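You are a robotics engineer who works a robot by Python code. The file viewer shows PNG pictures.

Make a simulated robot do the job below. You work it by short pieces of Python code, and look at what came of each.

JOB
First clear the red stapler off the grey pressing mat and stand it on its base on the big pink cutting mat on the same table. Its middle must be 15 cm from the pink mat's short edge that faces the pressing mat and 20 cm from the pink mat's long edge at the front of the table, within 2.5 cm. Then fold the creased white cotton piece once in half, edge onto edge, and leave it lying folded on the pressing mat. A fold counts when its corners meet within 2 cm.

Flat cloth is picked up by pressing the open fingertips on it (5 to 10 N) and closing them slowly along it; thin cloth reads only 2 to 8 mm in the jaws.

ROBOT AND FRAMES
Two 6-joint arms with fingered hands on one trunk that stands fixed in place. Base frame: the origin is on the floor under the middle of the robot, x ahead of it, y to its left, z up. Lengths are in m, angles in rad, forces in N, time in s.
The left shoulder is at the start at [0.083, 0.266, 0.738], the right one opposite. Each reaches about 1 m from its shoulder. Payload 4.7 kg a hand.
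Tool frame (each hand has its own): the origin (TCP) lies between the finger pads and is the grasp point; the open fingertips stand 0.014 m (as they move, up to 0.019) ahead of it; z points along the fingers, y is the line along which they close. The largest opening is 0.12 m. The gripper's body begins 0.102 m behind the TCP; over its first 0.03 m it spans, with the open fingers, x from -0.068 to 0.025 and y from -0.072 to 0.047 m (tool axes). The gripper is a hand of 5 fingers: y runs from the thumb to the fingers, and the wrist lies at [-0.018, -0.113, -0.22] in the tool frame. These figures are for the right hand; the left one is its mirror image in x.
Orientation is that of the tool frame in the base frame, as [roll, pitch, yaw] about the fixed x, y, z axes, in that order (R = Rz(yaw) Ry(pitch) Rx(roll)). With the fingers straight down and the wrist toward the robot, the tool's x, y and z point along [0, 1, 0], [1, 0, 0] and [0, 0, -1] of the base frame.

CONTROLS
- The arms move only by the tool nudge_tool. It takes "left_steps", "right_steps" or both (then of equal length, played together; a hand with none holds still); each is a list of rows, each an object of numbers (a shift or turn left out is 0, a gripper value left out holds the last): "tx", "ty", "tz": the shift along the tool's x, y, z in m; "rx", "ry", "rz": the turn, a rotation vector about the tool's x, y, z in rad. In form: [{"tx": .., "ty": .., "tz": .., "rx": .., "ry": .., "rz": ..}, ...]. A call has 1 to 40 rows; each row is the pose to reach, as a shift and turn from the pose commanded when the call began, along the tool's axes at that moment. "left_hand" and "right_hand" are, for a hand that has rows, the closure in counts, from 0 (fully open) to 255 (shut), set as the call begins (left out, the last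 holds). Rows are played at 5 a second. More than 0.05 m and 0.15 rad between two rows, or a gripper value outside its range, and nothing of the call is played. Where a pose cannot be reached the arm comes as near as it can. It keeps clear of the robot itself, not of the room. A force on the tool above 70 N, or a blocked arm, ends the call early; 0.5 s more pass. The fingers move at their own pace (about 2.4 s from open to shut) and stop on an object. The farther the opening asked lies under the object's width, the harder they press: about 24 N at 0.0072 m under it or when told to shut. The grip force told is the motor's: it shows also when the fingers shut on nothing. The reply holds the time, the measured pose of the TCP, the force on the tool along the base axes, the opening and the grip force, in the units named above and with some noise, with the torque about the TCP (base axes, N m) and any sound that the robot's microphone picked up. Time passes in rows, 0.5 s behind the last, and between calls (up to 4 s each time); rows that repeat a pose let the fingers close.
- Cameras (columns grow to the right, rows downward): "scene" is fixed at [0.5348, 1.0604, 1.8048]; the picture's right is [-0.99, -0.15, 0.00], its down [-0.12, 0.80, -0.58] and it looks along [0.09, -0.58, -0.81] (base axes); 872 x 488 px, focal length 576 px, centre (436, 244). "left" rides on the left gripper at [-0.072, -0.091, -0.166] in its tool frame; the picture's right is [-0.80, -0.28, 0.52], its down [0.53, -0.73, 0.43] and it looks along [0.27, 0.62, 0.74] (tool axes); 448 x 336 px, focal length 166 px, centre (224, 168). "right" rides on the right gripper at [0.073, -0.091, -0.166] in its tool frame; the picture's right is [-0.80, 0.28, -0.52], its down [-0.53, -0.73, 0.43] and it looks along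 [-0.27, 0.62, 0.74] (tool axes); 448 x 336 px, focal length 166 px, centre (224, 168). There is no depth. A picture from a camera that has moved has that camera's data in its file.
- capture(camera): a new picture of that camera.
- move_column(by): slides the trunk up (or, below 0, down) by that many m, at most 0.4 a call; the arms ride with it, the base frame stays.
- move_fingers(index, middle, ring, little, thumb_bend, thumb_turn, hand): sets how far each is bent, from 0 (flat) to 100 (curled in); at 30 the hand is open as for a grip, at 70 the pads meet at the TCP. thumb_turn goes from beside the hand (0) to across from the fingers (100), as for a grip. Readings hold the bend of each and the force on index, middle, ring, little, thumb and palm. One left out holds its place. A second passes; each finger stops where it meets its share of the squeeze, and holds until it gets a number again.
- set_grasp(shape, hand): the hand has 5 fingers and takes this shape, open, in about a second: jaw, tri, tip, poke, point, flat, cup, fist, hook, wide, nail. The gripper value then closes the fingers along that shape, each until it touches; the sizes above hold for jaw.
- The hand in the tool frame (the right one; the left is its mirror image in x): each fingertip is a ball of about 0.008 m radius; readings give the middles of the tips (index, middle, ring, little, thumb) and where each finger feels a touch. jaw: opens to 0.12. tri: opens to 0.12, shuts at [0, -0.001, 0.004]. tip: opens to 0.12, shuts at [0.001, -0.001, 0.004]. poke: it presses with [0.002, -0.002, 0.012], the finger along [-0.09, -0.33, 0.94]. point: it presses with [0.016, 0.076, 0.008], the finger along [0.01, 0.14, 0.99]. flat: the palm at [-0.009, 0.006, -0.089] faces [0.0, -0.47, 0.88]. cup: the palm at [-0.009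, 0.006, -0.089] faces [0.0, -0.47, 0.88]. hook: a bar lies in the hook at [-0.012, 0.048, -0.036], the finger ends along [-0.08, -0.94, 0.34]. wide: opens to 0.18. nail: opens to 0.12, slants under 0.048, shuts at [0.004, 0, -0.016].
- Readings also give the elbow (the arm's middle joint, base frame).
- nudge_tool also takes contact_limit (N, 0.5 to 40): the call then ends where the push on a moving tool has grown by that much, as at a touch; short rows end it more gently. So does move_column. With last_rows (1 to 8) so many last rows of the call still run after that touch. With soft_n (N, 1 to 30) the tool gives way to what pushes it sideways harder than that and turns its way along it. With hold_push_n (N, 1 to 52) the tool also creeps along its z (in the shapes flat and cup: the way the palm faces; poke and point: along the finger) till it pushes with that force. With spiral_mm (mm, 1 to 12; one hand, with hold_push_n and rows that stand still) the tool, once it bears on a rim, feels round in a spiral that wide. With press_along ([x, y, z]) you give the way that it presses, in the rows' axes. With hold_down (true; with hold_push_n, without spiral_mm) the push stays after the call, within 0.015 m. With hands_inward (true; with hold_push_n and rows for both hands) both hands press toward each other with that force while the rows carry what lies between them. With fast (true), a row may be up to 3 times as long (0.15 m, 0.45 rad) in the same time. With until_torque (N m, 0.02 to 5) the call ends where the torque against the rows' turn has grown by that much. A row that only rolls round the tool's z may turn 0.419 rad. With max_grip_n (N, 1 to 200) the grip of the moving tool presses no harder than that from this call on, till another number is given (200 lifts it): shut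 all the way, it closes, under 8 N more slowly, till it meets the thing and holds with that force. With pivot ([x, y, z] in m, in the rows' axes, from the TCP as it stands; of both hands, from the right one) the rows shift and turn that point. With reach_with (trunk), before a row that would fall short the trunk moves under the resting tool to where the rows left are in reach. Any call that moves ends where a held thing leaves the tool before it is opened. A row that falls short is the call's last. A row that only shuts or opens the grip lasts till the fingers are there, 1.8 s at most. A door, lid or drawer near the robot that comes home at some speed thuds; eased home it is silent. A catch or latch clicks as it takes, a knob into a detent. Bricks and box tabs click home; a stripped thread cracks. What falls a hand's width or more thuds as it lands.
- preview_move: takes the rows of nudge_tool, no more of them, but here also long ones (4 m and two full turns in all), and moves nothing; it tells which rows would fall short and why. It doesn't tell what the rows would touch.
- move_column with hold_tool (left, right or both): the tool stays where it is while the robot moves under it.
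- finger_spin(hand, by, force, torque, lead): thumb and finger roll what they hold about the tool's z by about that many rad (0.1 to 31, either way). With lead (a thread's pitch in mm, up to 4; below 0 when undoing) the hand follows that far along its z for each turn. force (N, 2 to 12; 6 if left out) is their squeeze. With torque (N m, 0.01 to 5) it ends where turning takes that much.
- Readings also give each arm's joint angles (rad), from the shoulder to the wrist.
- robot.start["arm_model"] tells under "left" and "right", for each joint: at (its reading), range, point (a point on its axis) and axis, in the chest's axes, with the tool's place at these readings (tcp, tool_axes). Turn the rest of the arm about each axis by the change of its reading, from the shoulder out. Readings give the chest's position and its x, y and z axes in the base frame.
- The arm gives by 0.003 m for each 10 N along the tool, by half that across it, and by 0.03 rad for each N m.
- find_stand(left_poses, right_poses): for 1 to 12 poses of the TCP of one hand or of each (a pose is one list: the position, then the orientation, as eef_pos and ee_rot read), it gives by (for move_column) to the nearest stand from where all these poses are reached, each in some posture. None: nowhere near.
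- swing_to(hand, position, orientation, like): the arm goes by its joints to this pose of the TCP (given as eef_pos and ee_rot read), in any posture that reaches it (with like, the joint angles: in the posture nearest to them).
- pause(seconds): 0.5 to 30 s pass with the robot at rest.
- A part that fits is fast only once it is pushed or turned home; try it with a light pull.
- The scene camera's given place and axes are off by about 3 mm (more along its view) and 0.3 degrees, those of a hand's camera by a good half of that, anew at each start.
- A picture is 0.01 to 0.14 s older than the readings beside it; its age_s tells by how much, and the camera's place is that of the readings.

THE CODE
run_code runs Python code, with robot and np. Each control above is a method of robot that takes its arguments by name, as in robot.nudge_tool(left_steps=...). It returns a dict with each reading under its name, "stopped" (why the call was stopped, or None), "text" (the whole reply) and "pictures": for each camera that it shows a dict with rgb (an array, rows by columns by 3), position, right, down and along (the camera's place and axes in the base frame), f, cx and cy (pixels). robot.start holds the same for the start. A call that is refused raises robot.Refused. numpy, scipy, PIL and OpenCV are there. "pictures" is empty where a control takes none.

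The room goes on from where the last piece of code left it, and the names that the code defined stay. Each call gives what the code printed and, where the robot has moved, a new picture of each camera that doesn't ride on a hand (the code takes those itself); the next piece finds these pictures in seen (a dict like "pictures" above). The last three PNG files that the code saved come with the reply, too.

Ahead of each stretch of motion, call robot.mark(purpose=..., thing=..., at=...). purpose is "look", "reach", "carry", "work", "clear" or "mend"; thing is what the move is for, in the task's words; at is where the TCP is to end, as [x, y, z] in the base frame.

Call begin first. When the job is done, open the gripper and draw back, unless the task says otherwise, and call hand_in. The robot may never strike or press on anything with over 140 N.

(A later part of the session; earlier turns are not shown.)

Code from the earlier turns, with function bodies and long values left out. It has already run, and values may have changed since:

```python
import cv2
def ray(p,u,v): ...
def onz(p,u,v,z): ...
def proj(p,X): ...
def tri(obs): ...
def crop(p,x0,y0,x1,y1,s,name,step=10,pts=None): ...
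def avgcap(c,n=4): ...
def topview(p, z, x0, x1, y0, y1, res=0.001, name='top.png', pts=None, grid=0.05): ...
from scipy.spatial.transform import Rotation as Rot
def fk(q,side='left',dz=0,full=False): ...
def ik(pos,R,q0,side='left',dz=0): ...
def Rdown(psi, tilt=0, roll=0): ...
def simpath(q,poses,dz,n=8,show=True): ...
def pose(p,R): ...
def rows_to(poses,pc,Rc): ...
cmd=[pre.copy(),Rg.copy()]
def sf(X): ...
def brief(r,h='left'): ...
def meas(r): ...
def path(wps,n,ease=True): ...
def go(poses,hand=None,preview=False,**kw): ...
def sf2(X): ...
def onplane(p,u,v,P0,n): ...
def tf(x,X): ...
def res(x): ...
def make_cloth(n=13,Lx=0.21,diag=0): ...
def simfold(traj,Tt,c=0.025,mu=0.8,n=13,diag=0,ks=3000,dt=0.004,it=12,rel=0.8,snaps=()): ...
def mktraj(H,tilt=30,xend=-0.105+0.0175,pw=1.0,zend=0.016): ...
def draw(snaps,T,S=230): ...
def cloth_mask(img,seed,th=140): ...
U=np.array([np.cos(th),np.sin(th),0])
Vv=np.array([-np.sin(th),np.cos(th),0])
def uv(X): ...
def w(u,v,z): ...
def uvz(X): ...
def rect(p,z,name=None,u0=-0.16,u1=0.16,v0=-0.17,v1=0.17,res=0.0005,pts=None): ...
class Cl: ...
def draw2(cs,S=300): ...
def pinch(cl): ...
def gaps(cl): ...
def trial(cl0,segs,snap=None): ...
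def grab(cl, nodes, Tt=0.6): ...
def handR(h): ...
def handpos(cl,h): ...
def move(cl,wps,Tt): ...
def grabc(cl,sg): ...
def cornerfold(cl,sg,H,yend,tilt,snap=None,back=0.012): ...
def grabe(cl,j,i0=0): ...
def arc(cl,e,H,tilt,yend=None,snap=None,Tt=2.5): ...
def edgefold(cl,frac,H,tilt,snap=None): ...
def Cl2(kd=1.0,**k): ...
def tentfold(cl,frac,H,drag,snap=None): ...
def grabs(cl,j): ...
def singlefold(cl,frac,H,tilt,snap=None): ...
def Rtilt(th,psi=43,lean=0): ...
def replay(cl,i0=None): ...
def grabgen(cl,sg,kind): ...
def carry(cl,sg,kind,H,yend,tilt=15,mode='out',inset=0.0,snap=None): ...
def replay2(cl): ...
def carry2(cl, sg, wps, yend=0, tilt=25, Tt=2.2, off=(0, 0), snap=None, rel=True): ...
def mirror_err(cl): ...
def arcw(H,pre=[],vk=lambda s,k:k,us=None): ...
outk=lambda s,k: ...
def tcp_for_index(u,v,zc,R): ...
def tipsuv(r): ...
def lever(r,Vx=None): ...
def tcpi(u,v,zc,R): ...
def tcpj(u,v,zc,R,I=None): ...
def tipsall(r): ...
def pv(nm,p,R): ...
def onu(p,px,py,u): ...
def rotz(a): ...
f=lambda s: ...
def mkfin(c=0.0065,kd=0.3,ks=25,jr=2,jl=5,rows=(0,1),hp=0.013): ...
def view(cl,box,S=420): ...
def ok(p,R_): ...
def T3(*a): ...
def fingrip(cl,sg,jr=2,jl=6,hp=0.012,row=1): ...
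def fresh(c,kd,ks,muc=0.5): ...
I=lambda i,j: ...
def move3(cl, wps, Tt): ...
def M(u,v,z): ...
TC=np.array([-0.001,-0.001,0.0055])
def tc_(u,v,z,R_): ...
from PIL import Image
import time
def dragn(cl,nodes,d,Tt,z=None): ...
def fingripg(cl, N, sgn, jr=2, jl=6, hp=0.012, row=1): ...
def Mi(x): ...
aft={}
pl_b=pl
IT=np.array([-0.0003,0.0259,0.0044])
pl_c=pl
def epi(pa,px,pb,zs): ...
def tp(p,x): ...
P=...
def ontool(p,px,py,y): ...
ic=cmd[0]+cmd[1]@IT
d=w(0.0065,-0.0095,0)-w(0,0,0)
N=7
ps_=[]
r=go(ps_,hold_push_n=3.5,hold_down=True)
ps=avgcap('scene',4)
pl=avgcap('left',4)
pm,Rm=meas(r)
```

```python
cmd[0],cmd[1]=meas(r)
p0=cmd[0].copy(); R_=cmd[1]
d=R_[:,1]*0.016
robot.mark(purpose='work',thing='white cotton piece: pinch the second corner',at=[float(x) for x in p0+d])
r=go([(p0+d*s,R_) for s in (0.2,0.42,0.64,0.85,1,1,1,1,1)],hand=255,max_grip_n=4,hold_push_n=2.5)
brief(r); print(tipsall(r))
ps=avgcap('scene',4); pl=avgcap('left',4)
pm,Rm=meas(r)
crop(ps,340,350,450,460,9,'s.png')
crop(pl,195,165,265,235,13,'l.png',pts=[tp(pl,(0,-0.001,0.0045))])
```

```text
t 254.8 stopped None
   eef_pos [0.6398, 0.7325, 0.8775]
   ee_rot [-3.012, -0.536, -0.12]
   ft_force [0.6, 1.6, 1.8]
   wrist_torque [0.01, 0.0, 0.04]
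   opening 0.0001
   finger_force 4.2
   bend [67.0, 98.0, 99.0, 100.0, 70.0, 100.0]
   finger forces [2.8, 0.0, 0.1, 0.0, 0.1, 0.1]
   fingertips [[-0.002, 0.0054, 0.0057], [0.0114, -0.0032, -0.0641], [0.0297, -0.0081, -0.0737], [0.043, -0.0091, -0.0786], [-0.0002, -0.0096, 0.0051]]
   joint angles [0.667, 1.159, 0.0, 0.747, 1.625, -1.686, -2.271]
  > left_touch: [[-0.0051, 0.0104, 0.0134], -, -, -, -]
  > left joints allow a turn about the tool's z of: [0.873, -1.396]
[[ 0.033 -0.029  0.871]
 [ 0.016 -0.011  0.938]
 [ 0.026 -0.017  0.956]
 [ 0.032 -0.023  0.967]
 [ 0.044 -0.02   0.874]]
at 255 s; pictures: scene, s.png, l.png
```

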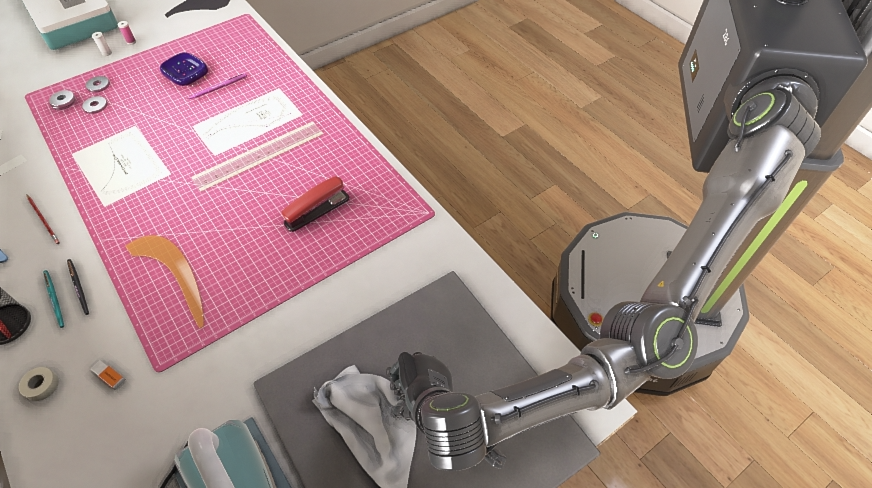

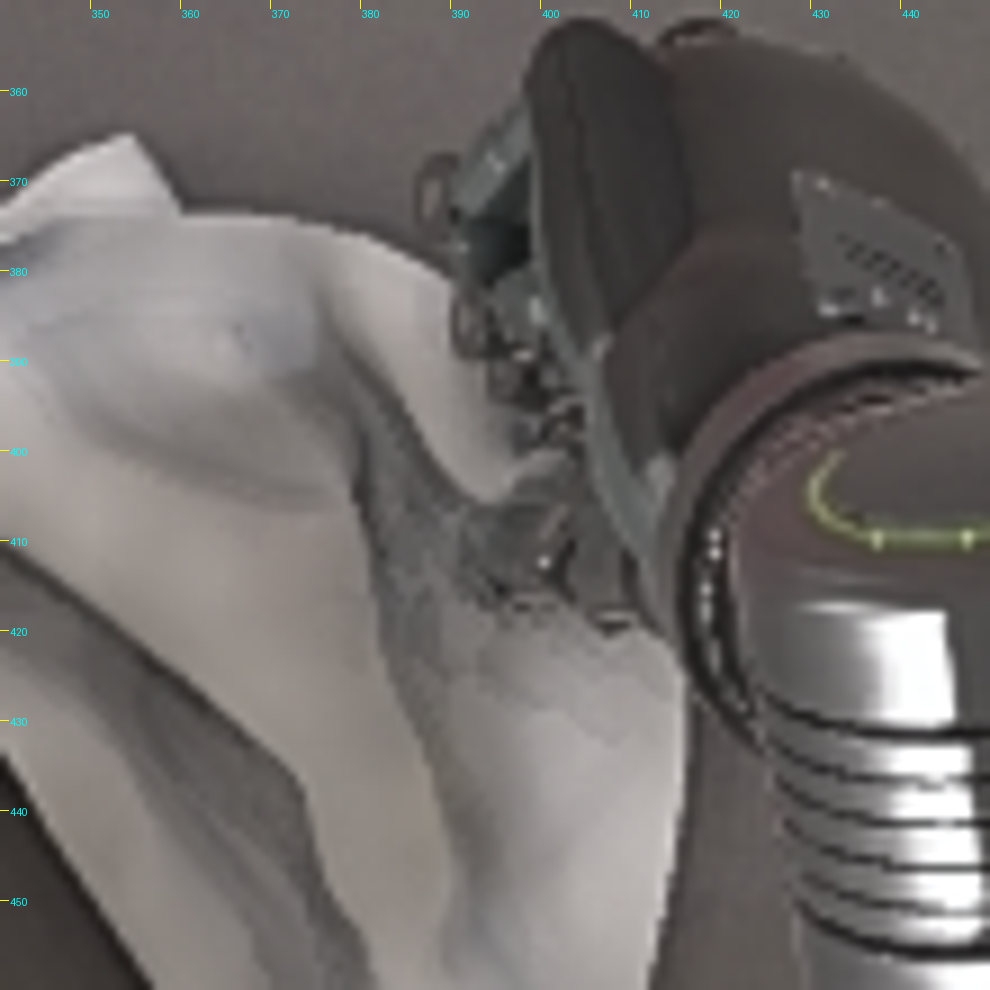

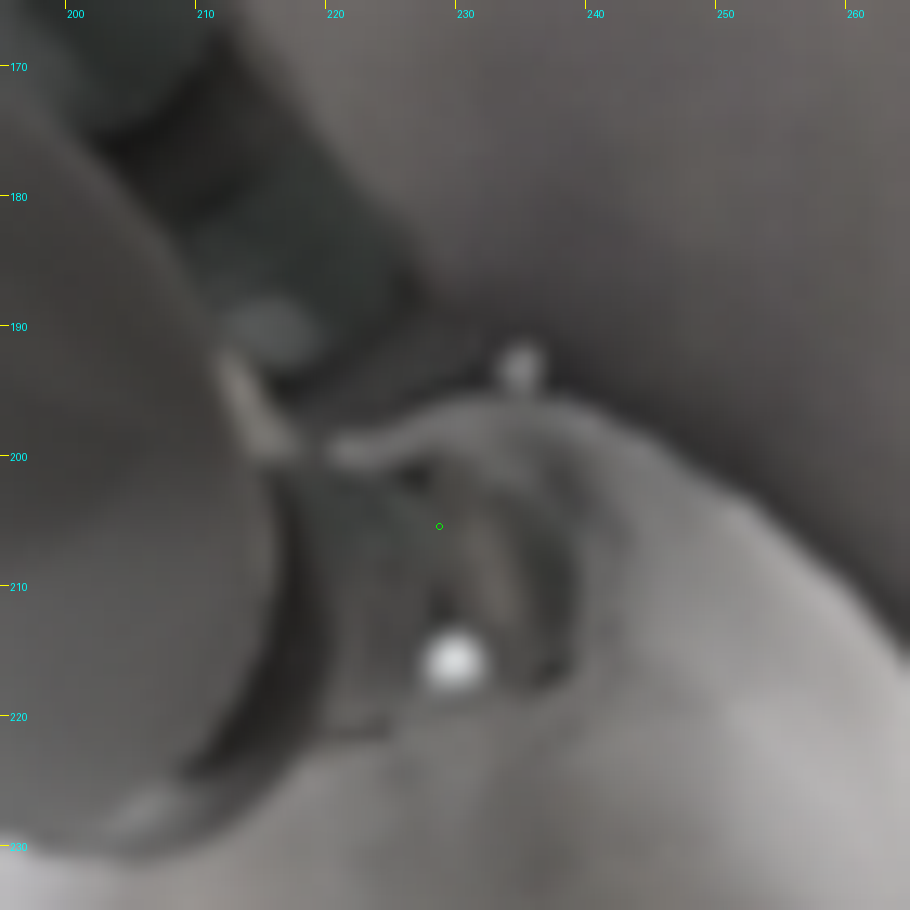

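```python
cmd[0],cmd[1]=meas(r)
p0=cmd[0].copy(); R_=cmd[1]
robot.mark(purpose='work',thing='white cotton piece: fold the second corner over',at=[float(x) for x in tc_(0.11,0.085,0.885,Rtilt(-10,75,-45))])
r=go(path([(p0+[0,0,0.026]+w(0.004,0,0)-w(0,0,0),R_)],6))
brief(r); print(tipsall(r))
ps=avgcap('scene',4); pl=avgcap('left',4)
pm,Rm=meas(r)
crop(ps,300,340,460,488,7,'s.png')
crop(pl,180,150,320,300,7,'l.png',pts=[tp(pl,(0,-0.001,0.0045))])
Image.fromarray(np.uint8(pl['rgb'])).resize((1344,1008),Image.LANCZOS).save('l2.png')
```

```text
t 256.5 stopped None
   eef_pos [0.6427, 0.7359, 0.9026]
   ee_rot [-3.012, -0.535, -0.122]
   ft_force [1.0, 0.2, -0.6]
   wrist_torque [0.01, 0.0, 0.02]
   opening 0.0001
   finger_force 2.8
   bend [66.0, 97.0, 99.0, 100.0, 70.0, 100.0]
   finger forces [0.0, 0.1, 0.0, 0.1, 0.0, 0.1]
   fingertips [[-0.0021, 0.0063, 0.0053], [0.0113, -0.0036, -0.063], [0.0291, -0.0066, -0.0729], [0.0433, -0.0081, -0.0791], [0.0001, -0.0094, 0.0051]]
   joint angles [0.717, 1.175, 0.0, 0.724, 1.607, -1.724, -2.262]
  > left joints allow a turn about the tool's z of: [0.873, -1.396]
[[ 0.036 -0.029  0.896]
 [ 0.022 -0.01   0.963]
 [ 0.029 -0.017  0.98 ]
 [ 0.036 -0.024  0.993]
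 [ 0.048 -0.02   0.899]]
at 256 s; pictures: scene, s.png, l.png, l2.png
```

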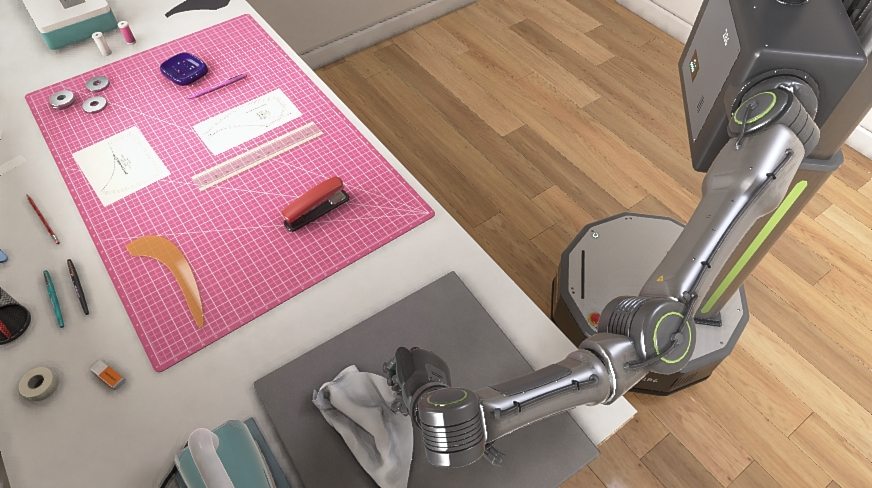

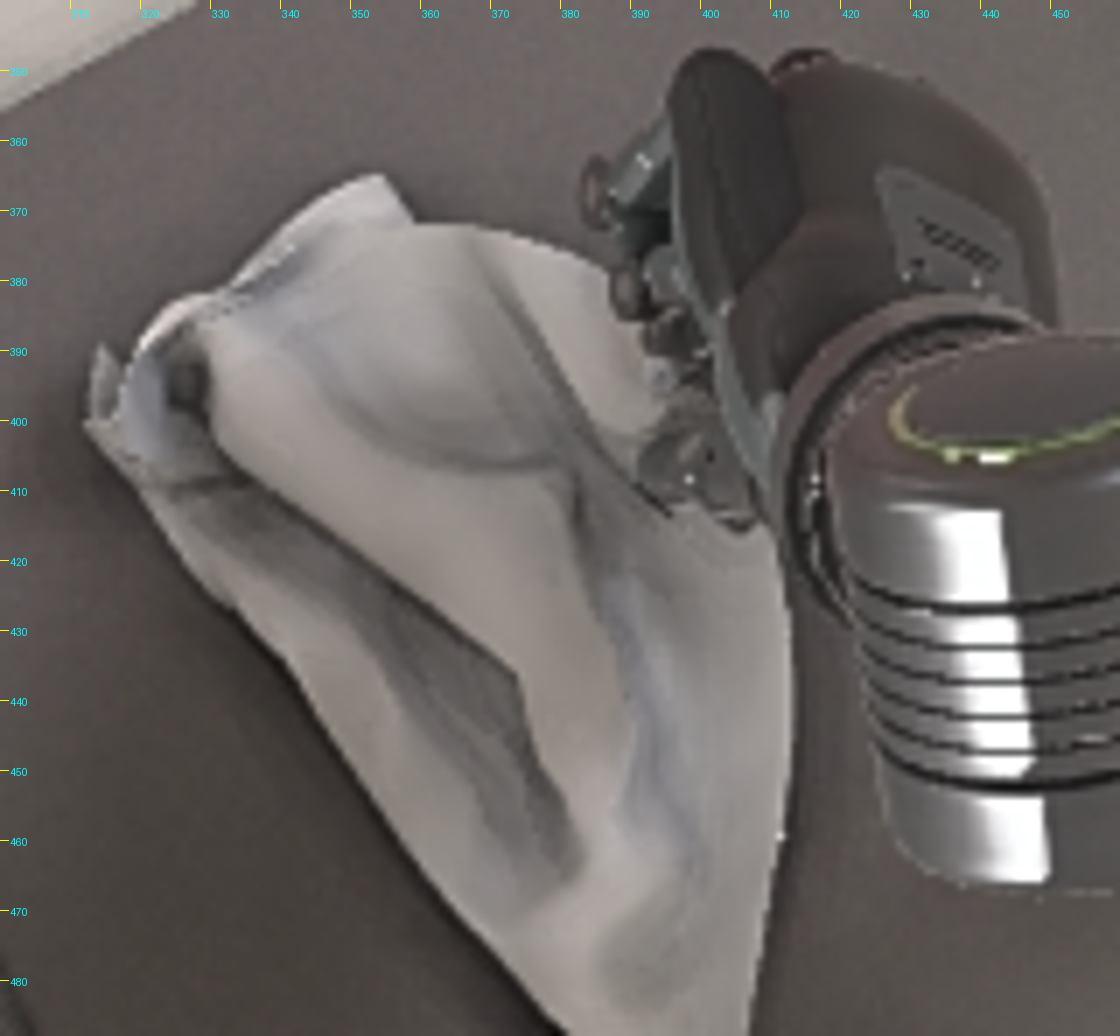

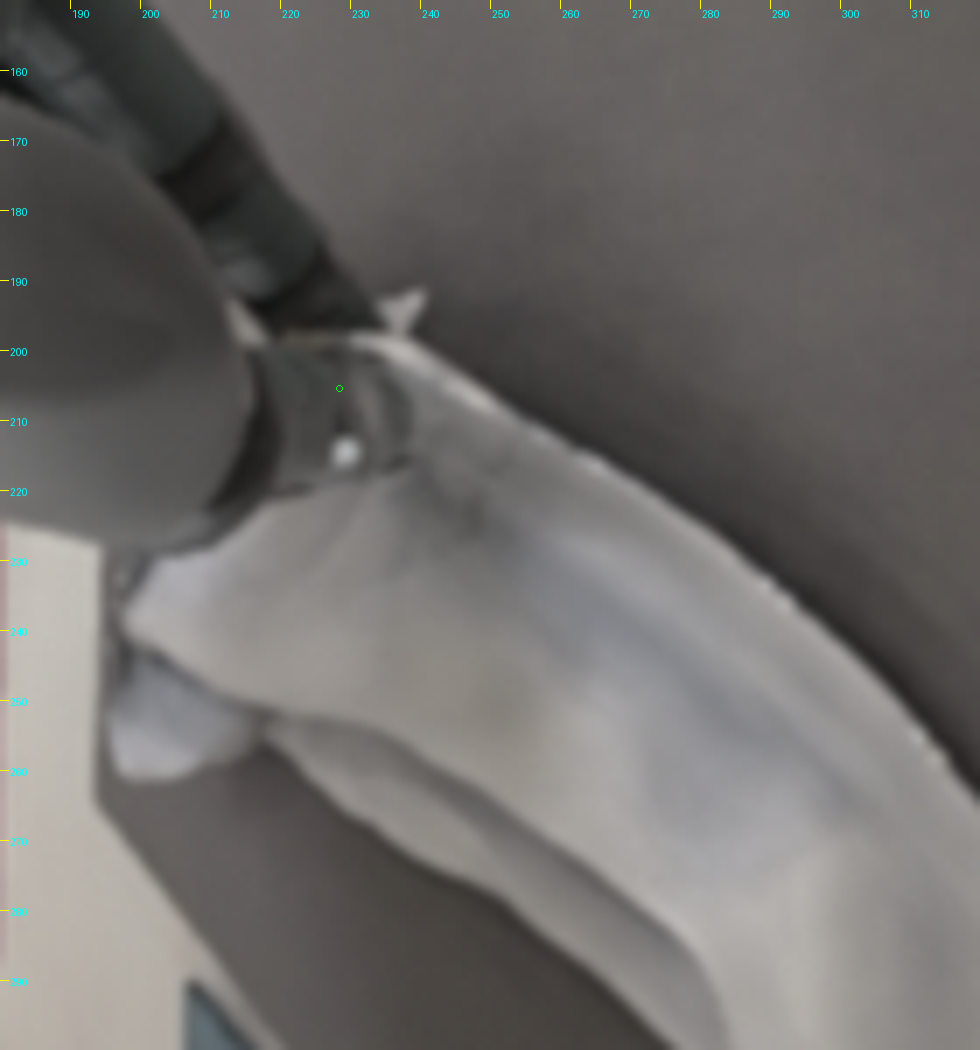

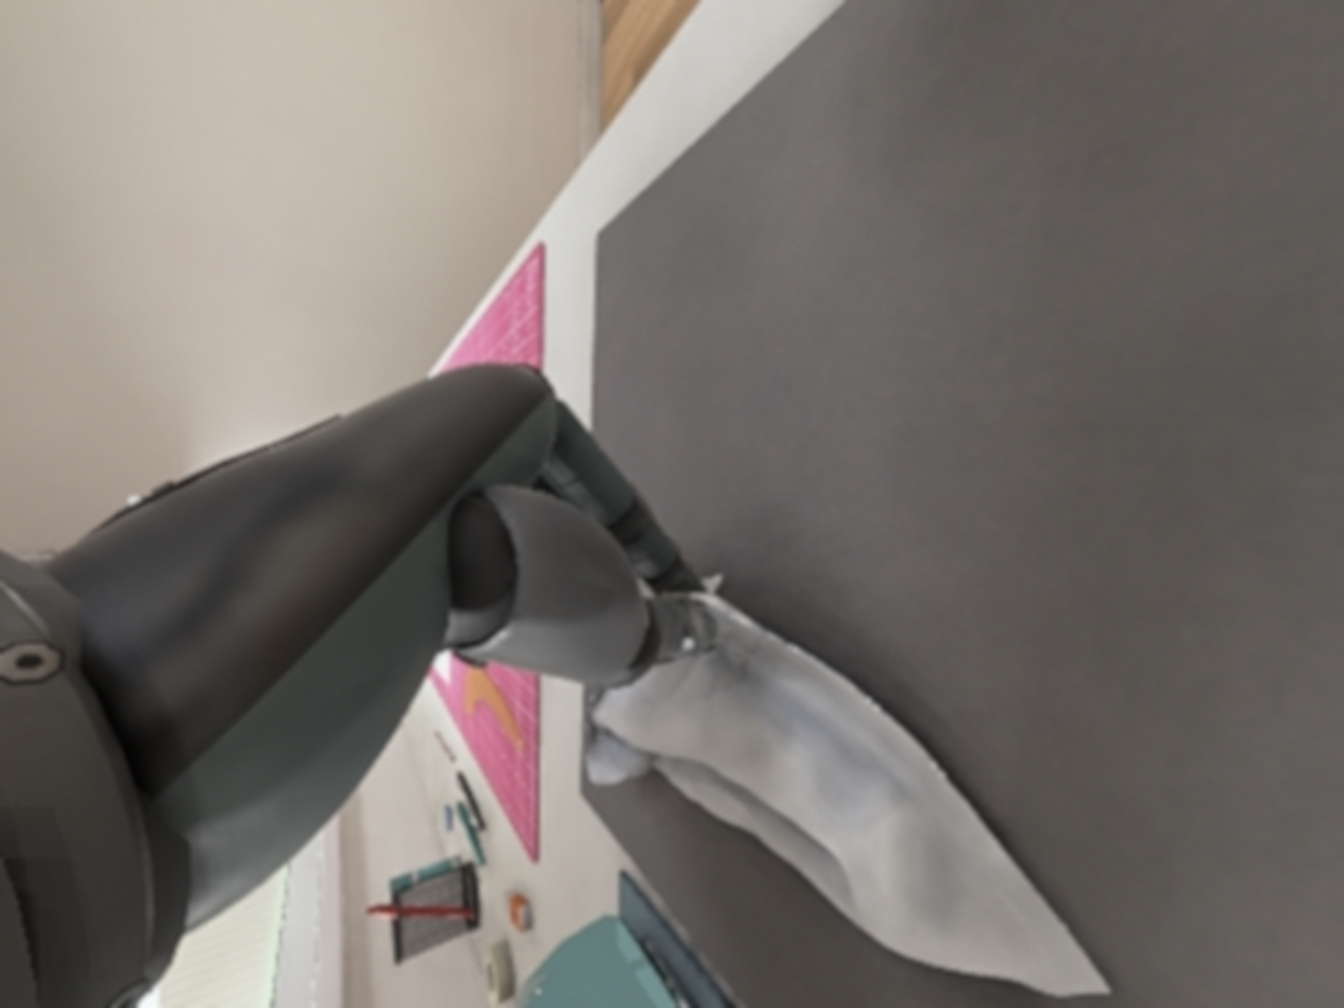

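```python
import os
print(os.cpu_count())
try:
    import numba; print('numba')
except Exception as e: print(e)
import shutil; print(shutil.which('gcc'),shutil.which('cc'),shutil.which('clang'))
print('c4',uv(onz(pl,1110/3,993/3,0.863)),'c2',uv(onz(ps,312,401,0.863)))
for nm,a,b in [('pleat loop',(320,409.5),(198,260)),('ridge right end',(330,400),(199,240)),('ridge kink',(373.5,436),(279,283))]:
    print(nm,T3((ps,*a),(pl,*b)))
rect(pl,0.863,'r.png',u0=-0.03,u1=0.22,v0=-0.2,v1=0.13,res=0.0004)
rect(ps,0.865,'r2.png',u0=-0.03,u1=0.22,v0=-0.2,v1=0.13,res=0.0004)
```

```text
2
No module named 'numba'
None None None
c4 [0.109 0.1  ] c2 [ 0.157 -0.122]
pleat loop (array([ 0.147, -0.091,  0.901]), array([[ 1.7, -4.9],
       [ 2.5,  4.9]]))
ridge right end (array([ 0.124, -0.1  ,  0.895]), array([[ 2.7, -6.2],
       [ 3. ,  6.2]]))
ridge kink (array([0.11 , 0.009, 0.873]), array([[  1.5,  13. ],
       [-15.9, -13.9]]))
at 256 s; pictures: r.png, r2.png
```

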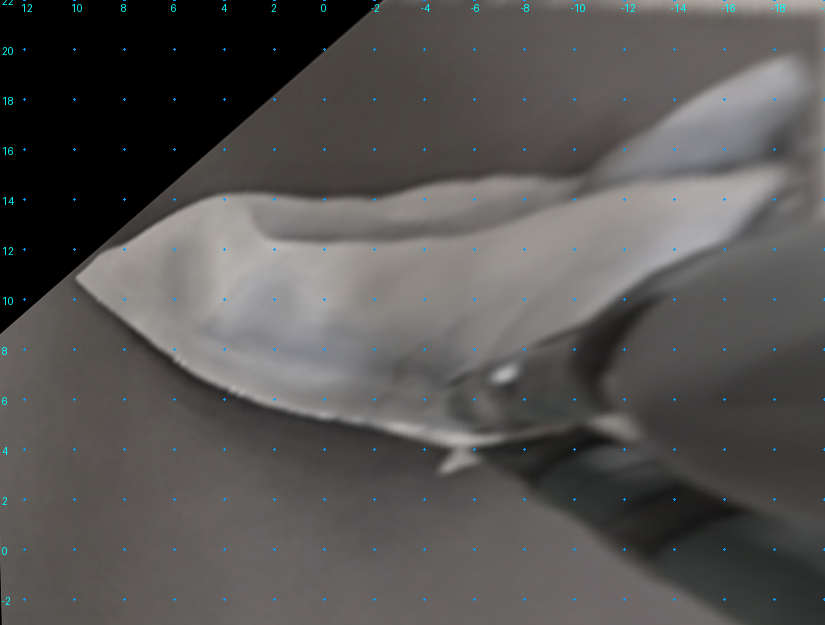

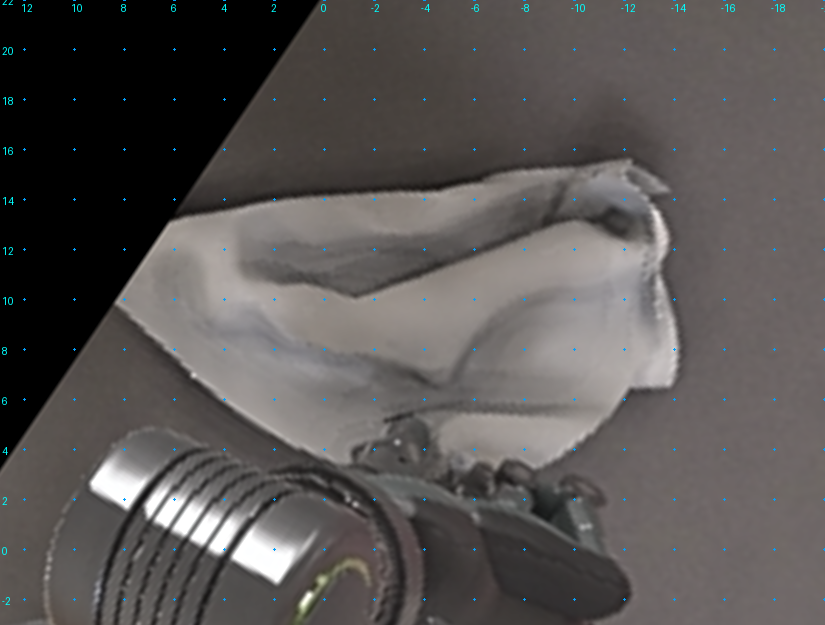

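```python
def poly(pts,n=21):
    pts=np.array(pts,float); s=np.r_[0,np.cumsum(np.linalg.norm(np.diff(pts,axis=0),axis=1))]; print('len',round(s[-1],3))
    t=np.linspace(0,s[-1],n); return np.c_[[np.interp(t,s,pts[:,k]) for k in range(pts.shape[1])]].T
farh=poly([(0.156,-0.124),(0.146,-0.06),(0.139,0.0),(0.130,0.05),(0.112,0.098)])
lefth=poly([(-0.026,-0.068),(0.0,-0.03),(0.04,0.025),(0.08,0.066),(0.112,0.098)])
pre={}
t0=time.time()
for k in ['a','d']:
  for ks in (30,):
    cl=aft[k].copy(); cl.ks=ks; cl.dt=min(0.0015,1.1/np.sqrt(7*ks/cl.m+np.abs(cl.Q).sum(1).max()/cl.m))
    nodes=[I(20,j) for j in range(21)]+[I(i,20) for i in range(20)]+[0,I(11,0)]
    tg=np.array([M(a,b,0.862) for a,b in farh]+[M(a,b,0.862) for a,b in lefth[:20]]+[M(0.146,-0.134,0.87),M(0.064,-0.14,0.868)])
    P0=cl.X[nodes].copy()
    cl.run(1.0,nodes,lambda s:P0+(tg-P0)*(0.5-0.5*np.cos(np.pi*s))); cl.run(0.5,nodes,lambda s:tg); cl.run(0.4)
    pre[k]=cl; print(k,Mi(cl.corners()),cl.X[:,2].max())
print(time.time()-t0)
box=(-0.10,0.16,-0.17,0.14)
ims=[view(cl,box) for cl in pre.values()]
gr={}
for k,c0 in pre.items():
    cl=c0.copy(); cl,a=fingripg(cl,lambda row,j:I(j,20-row),1,jr=2,jl=6); print(a,Mi(cl.hand[:3]))
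    cl.Rp=cl.Rh=Rtilt(-6.5,43+a-180-8,31)
    move3(cl,[(M(0.042,-0.024,0.897),Rtilt(-6.5,-93,31))],0.5); cl.run(0.2,cl.pins,lambda s,P=cl.X[cl.pins].copy():P)
    gr[k]=cl; ims.append(view(cl,box)); print(Mi(cl.corners()))
Image.fromarray(np.hstack(ims)).save('m.png')
```

```text
len 0.227
len 0.217
a [[ 0.129 -0.131  0.003]
 [ 0.154 -0.122  0.   ]
 [-0.014 -0.077  0.   ]
 [ 0.111  0.095  0.   ]] 0.021437157193854445
d [[ 0.148 -0.134 -0.   ]
 [ 0.155 -0.122  0.   ]
 [-0.025 -0.071  0.   ]
 [ 0.11   0.096  0.   ]] 0.017769285648311248
6.553645372390747
69.99636724085418 [ 0.015 -0.025  0.012]
[[ 0.126 -0.133  0.003]
 [ 0.154 -0.122  0.   ]
 [ 0.032 -0.019  0.013]
 [ 0.109  0.095  0.   ]]
58.38364789326485 [ 0.016 -0.026  0.012]
[[ 0.146 -0.131  0.   ]
 [ 0.155 -0.122  0.   ]
 [ 0.025 -0.022  0.016]
 [ 0.11   0.096  0.   ]]
at 256 s; pictures: m.png
```

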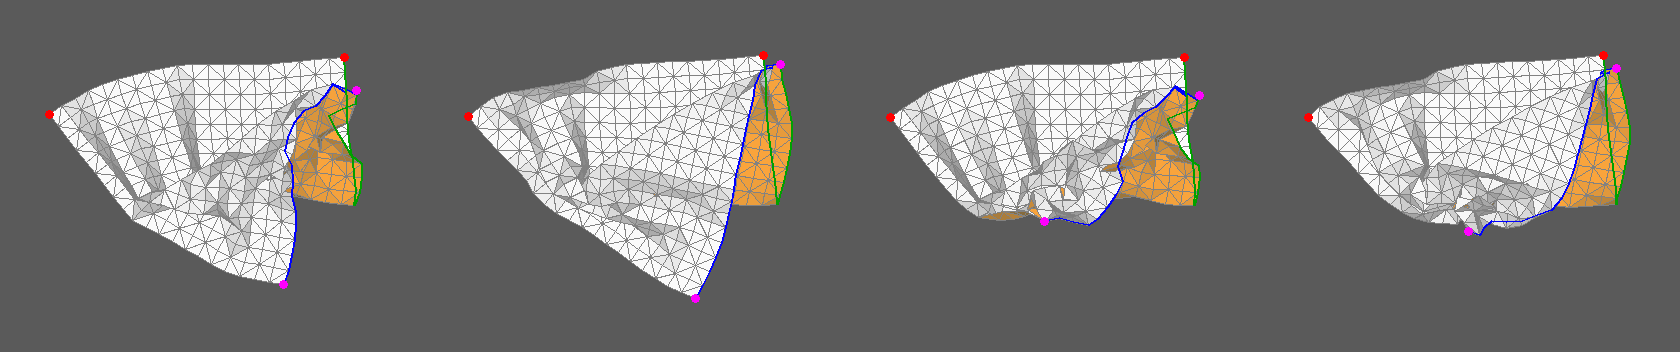

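```python
def setk(cl,ks,sh):
    k=np.where(cl.L0>1.25*cl.h,ks*sh,ks); cl.ks=k; cl.dt=min(0.0015,1.1/np.sqrt(5*ks/cl.m+np.abs(cl.Q).sum(1).max()/cl.m))
def area(cl):
    im=np.zeros((400,400),np.uint8)
    for t in cl.T: cv2.fillConvexPoly(im,np.int32((cl.X[t,:2]+0.2)*1000),1)
    return im.sum()*1e-6
def holdp(cl,T): P=cl.X[cl.pins].copy(); cl.run(T,cl.pins,lambda s:P)
t0=time.time()
cl=aft['d'].copy(); setk(cl,30,0.03)
P0=cl.X[nodes].copy()
cl.run(1.0,nodes,lambda s:P0+(tg-P0)*(0.5-0.5*np.cos(np.pi*s))); cl.run(0.5,nodes,lambda s:tg); cl.run(0.4); pre['s']=cl
cl=cl.copy(); cl,a=fingripg(cl,lambda row,j:I(j,20-row),1,jr=2,jl=6); cl.Rp=cl.Rh=Rtilt(-6.5,43+a-180-8,31)
move3(cl,[(M(0.042,-0.024,0.897),Rtilt(-6.5,-93,31))],0.5); holdp(cl,0.2); gr['s']=cl
plans={'direct':[(M(0.06,0.02,0.925),Rtilt(-8,-35,5)),(M(0.09,0.07,0.925),Rtilt(-10,25,-28)),(M(0.105,0.105,0.886),Rtilt(-12,70,-48))],
'swing':[(M(0.012,0.025,0.905),Rtilt(-8,-55,12)),(M(0.03,0.06,0.925),Rtilt(-9,0,-18)),(M(0.08,0.095,0.92),Rtilt(-10,48,-42)),(M(0.105,0.105,0.886),Rtilt(-12,70,-48))]}
rows_=[]
for k in ['s','d']:
    ims=[view(gr[k],box,330)]
    for nm,pl_ in plans.items():
        cl=gr[k].copy(); move3(cl,pl_,2.0); holdp(cl,0.2); ims.append(view(cl,box,330)); cl.run(0.6); ims.append(view(cl,box,330))
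        print(k,nm,Mi(cl.corners()).tolist(),'area',round(area(cl),4),'zmax',round(cl.X[:,2].max(),3),round(time.time()-t0))
    rows_.append(np.hstack(ims))
Image.fromarray(np.vstack(rows_)).save('m.png')
```

```text
s direct [[0.141, -0.085, 0.003], [0.154, -0.124, 0.0], [0.117, 0.102, 0.003], [0.106, 0.087, 0.0]] area 0.0214 zmax 0.013 9
s swing [[0.122, -0.065, 0.007], [0.152, -0.121, 0.0], [0.116, 0.092, 0.0], [0.107, 0.09, 0.0]] area 0.0212 zmax 0.014 13
d direct [[0.15, -0.08, 0.0], [0.153, -0.122, 0.0], [0.104, 0.097, 0.002], [0.112, 0.097, 0.0]] area 0.0215 zmax 0.02 18
d swing [[0.074, -0.082, 0.006], [0.153, -0.122, 0.0], [0.108, 0.093, 0.003], [0.112, 0.099, 0.0]] area 0.0201 zmax 0.026 23
at 256 s; pictures: m.png
```

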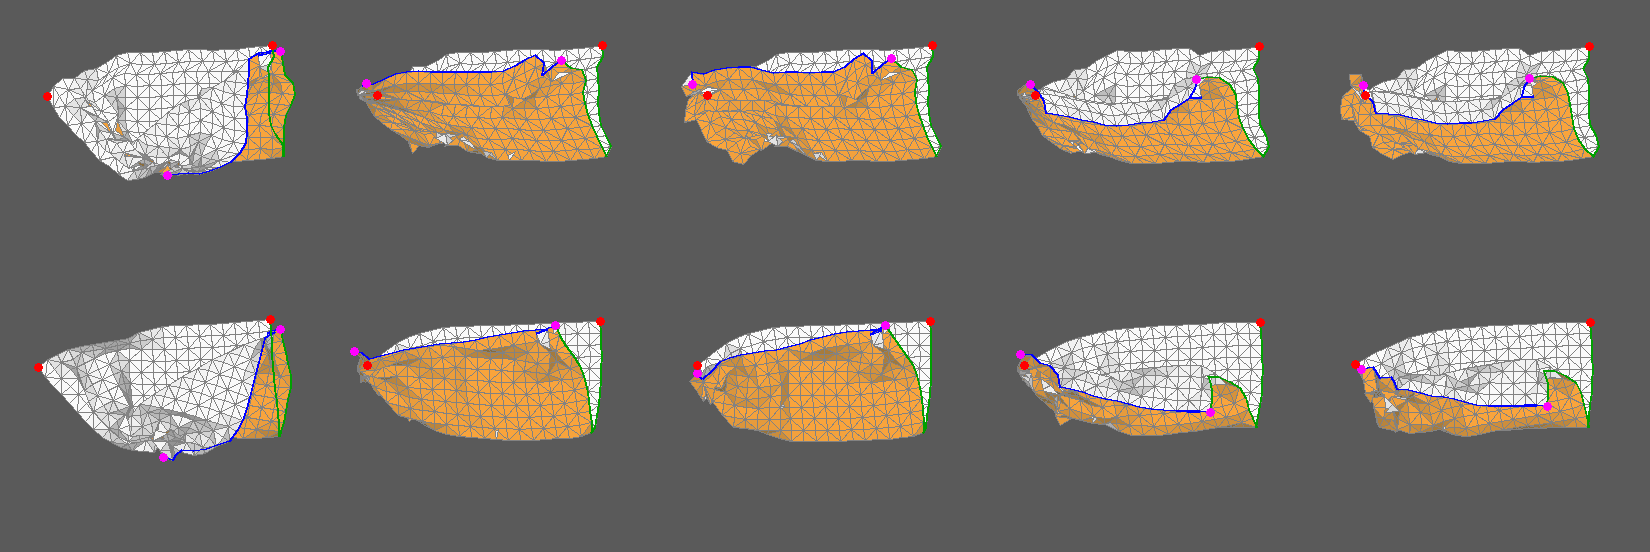

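```python
Ra=Rtilt(-8,-40,8); Rb=Rtilt(-10,15,-22); Rc=Rtilt(-11,50,-40)
wps=[(tc_(0.058,0.000,0.922,Ra),Ra),(tc_(0.085,0.035,0.928,Rb),Rb),(tc_(0.104,0.060,0.920,Rc),Rc)]
ps_=path(wps,30)
go(ps_,preview=True)
rows=rows_to(ps_,cmd[0],cmd[1])
print(max((Rot.from_matrix(a[1]).inv()*Rot.from_matrix(b[1])).magnitude() for a,b in zip(ps_[:-1],ps_[1:])))
for p_,R_ in ps_[2::3]: print(np.round(uvz(p_+R_@TC),3), 'cam z',round((p_+R_@np.array([-0.072,-0.091,-0.166]))[2],3),'little z',round((p_+R_@np.array([0.068,0.0,-0.07]))[2],3))
```

```text
left hand would fall short: row 16, 17, 18, 19, 20, 21, 22 (row 16: the arm is stretched; short by 0.004 m and 0.087 rad; another posture of the arm reaches the last pose; with reach_with the robot looks for a place from which the rows are in reach)
left fingertips at the last pose, as now bent (base frame): [[0.639, 0.846, 0.918], [0.596, 0.879, 0.964], [0.578, 0.89, 0.961], [0.566, 0.898, 0.957], [0.627, 0.836, 0.921]]
0.14499528024116703
[ 0.043 -0.023  0.902] cam z 1.031 little z 1.001
[ 0.047 -0.017  0.909] cam z 1.051 little z 1.004
[ 0.052 -0.009  0.917] cam z 1.074 little z 1.007
[0.059 0.001 0.922] cam z 1.094 little z 1.005
[0.067 0.013 0.925] cam z 1.112 little z 0.994
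[0.077 0.026 0.927] cam z 1.124 little z 0.98
[0.087 0.037 0.928] cam z 1.126 little z 0.969
[0.095 0.048 0.925] cam z 1.122 little z 0.955
[0.101 0.056 0.922] cam z 1.115 little z 0.941
[0.104 0.06  0.92 ] cam z 1.111 little z 0.933
at 256 s; pictures: scene
```

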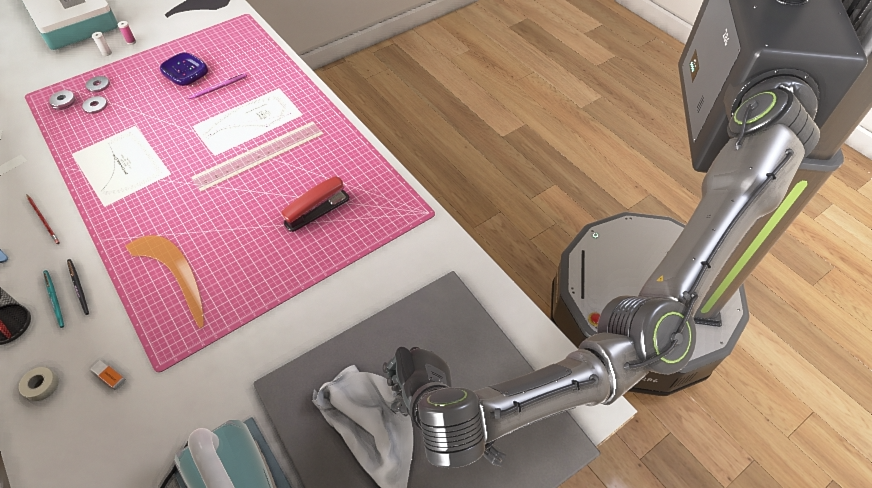

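```python
Ra=Rtilt(-3,-40,11); Rb=Rtilt(1,15,-17); Rc=Rtilt(-6,52,-38)
wps=[(tc_(0.058,0.000,0.922,Ra),Ra),(tc_(0.085,0.035,0.928,Rb),Rb),(tc_(0.104,0.060,0.920,Rc),Rc)]
ps_=path(wps,32)
t=robot.preview_move(left_steps=rows_to(ps_,cmd[0],cmd[1]))['text']; print(t[:200])
if 'every row' in t:
    r=go(ps_)
    brief(r); print(tipsall(r))
    ps=avgcap('scene',4); pl=avgcap('left',4); pm,Rm=meas(r)
    crop(ps,280,330,460,488,6,'s.png')
    crop(pl,120,100,400,336,4,'l.png',pts=[proj(pl,w(0.11,0.099,0.863)),proj(pl,w(0.157,-0.122,0.863))])
    rect(pl,0.865,'r.png',u0=-0.03,u1=0.22,v0=-0.2,v1=0.15,res=0.0004)
```

```text
every row is in reach
left fingertips at the last pose, as now bent (base frame): [[0.639, 0.847, 0.919], [0.593, 0.874, 0.966], [0.575, 0.884, 0.963], [0.563, 0.892, 0.96], [0.627, 0.835, 0.92]]
t 263.4 stopped None
   eef_pos [0.6305, 0.8441, 0.9231]
   ee_rot [-3.008, 0.658, 2.559]
   ft_force [0.7, -0.2, 0.1]
   wrist_torque [-0.02, 0.01, 0.01]
   opening 0.0001
   finger_force 3.2
   bend [67.0, 97.0, 99.0, 100.0, 70.0, 100.0]
   finger forces [0.0, 0.0, 0.0, 0.0, 0.1, 0.0]
   fingertips [[-0.0021, 0.0063, 0.0053], [0.0113, -0.0036, -0.063], [0.0291, -0.0066, -0.0729], [0.0433, -0.0081, -0.0791], [-0.0008, -0.0089, 0.0057]]
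   joint angles [0.339, 1.349, 0.0, 0.965, 1.517, -0.956, 0.595]
  > left joints allow a turn about the tool's z of: [0.698, -1.047]
[[0.111 0.059 0.92 ]
 [0.098 0.11  0.966]
 [0.091 0.129 0.963]
 [0.087 0.144 0.96 ]
 [0.096 0.057 0.92 ]]
at 263 s; pictures: scene, s.png, l.png, r.png
```

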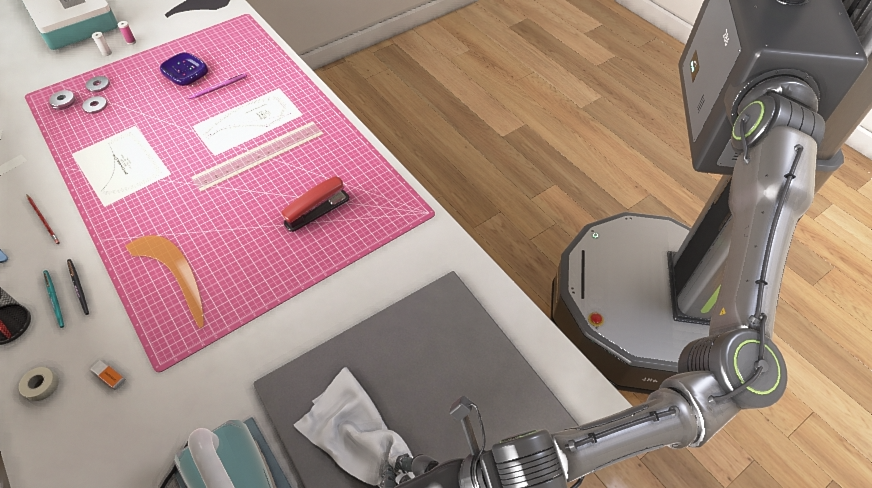

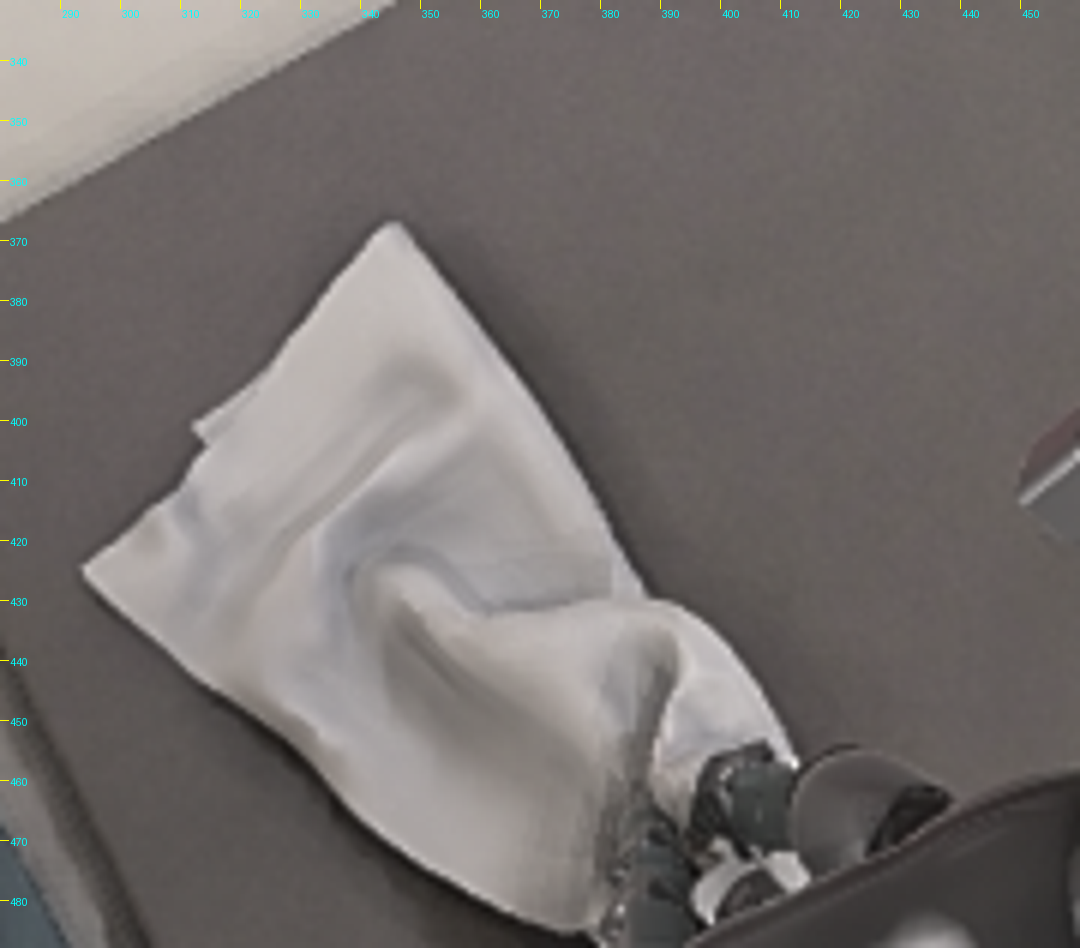

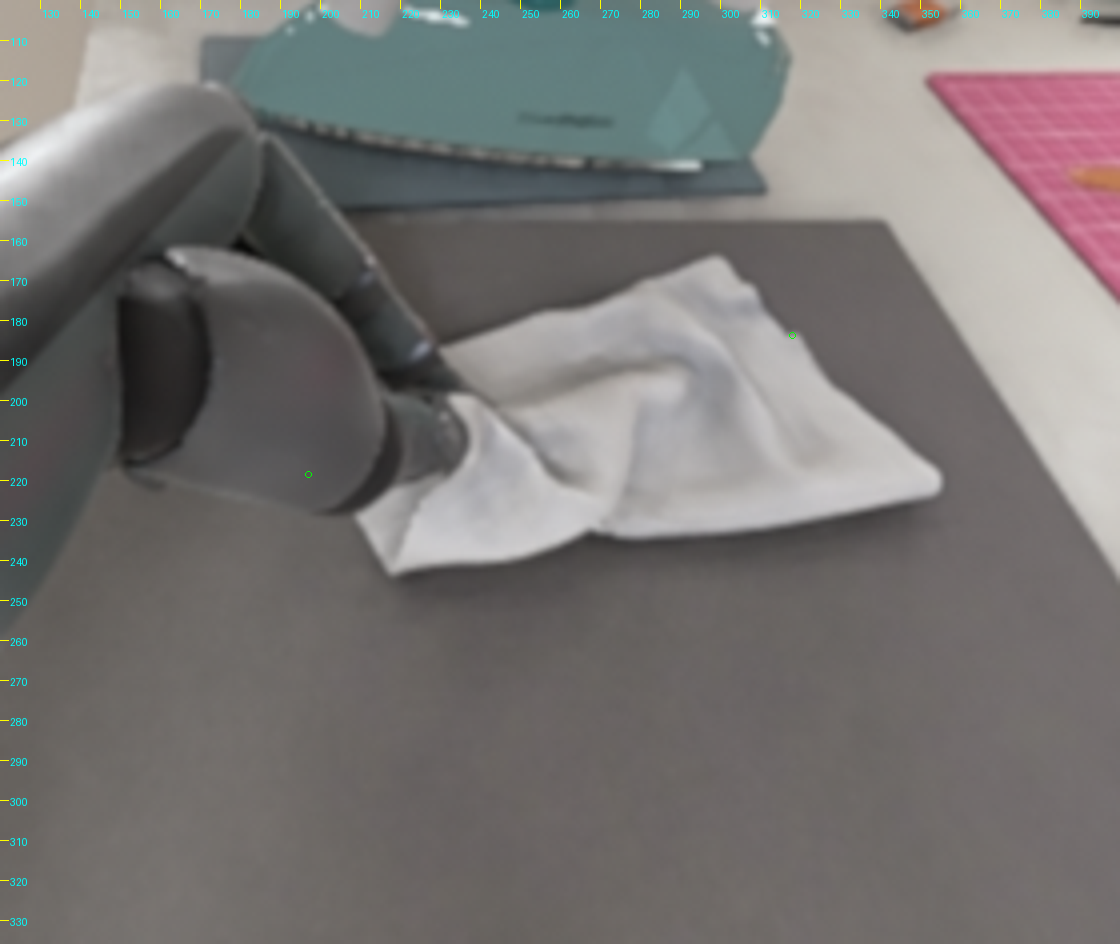

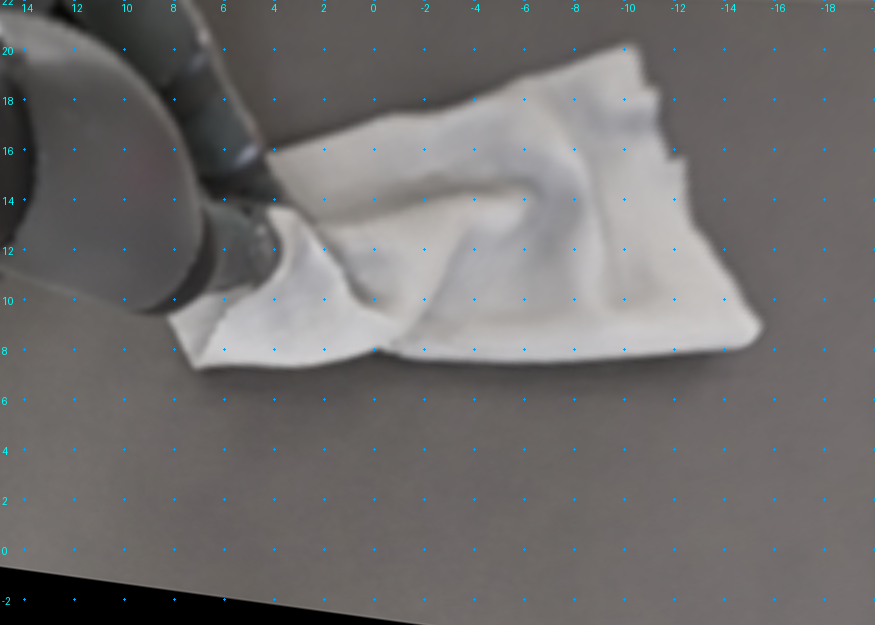

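```python
print('c1',T3((ps,293.5,425),(pl,299.5,163.5)))
print('c2',T3((ps,312,401),(pl,319.5,183)))
print('fold right',T3((ps,345.5,367),(pl,355.5,220)))
print('notch',T3((ps,388,429.5),(pl,268,232)))
for px in [(398,433),(406,443),(413,455)]: print(px,[np.round(uv(onz(ps,*px,z)),3) for z in (0.863,0.875,0.89)],[np.round(proj(pl,onz(ps,*px,z)),1) for z in (0.863,0.875,0.89)])
print([np.round(proj(ps,onz(pl,218,243.5,z)),1) for z in (0.863,0.875,0.89)])
ps=avgcap('scene',10); pl=avgcap('left',10)
def enh(p,lo,hi):
    q=dict(p); q['rgb']=np.uint8(np.clip((p['rgb'].astype(float)-lo)/(hi-lo),0,1)*255); return q
crop(enh(ps,70,235),360,415,440,488,14,'s.png')
crop(enh(pl,70,235),195,180,290,255,12,'l.png')
```

```text
c1 (array([ 0.201, -0.1  ,  0.868]), array([[0. , 0.3],
       [0.3, 0. ]]))
c2 (array([ 0.156, -0.121,  0.867]), array([[ 0.1, -0.4],
       [-0.4, -0.1]]))
fold right (array([ 0.082, -0.136,  0.882]), array([[ 0., -0.],
       [-0., -0.]]))
notch (array([ 0.078, -0.002,  0.876]), array([[0.6, 2.2],
       [2.7, 0.2]]))
(398, 433) [array([0.065, 0.005]), array([0.067, 0.008]), array([0.069, 0.013])] [array([265.9, 244.7]), array([265.9, 241.9]), array([265.8, 238.1])]
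(406, 443) [array([0.063, 0.026]), array([0.065, 0.029]), array([0.067, 0.033])] [array([251.9, 248. ]), array([251.5, 245.2]), array([250.9, 241.4])]
(413, 455) [array([0.064, 0.048]), array([0.066, 0.051]), array([0.067, 0.055])] [array([236.1, 249. ]), array([235.2, 246.2]), array([233.9, 242.5])]
[array([416.3, 471.3]), array([417.7, 469.1]), array([419.6, 466.2])]
at 263 s; pictures: s.png, l.png
```

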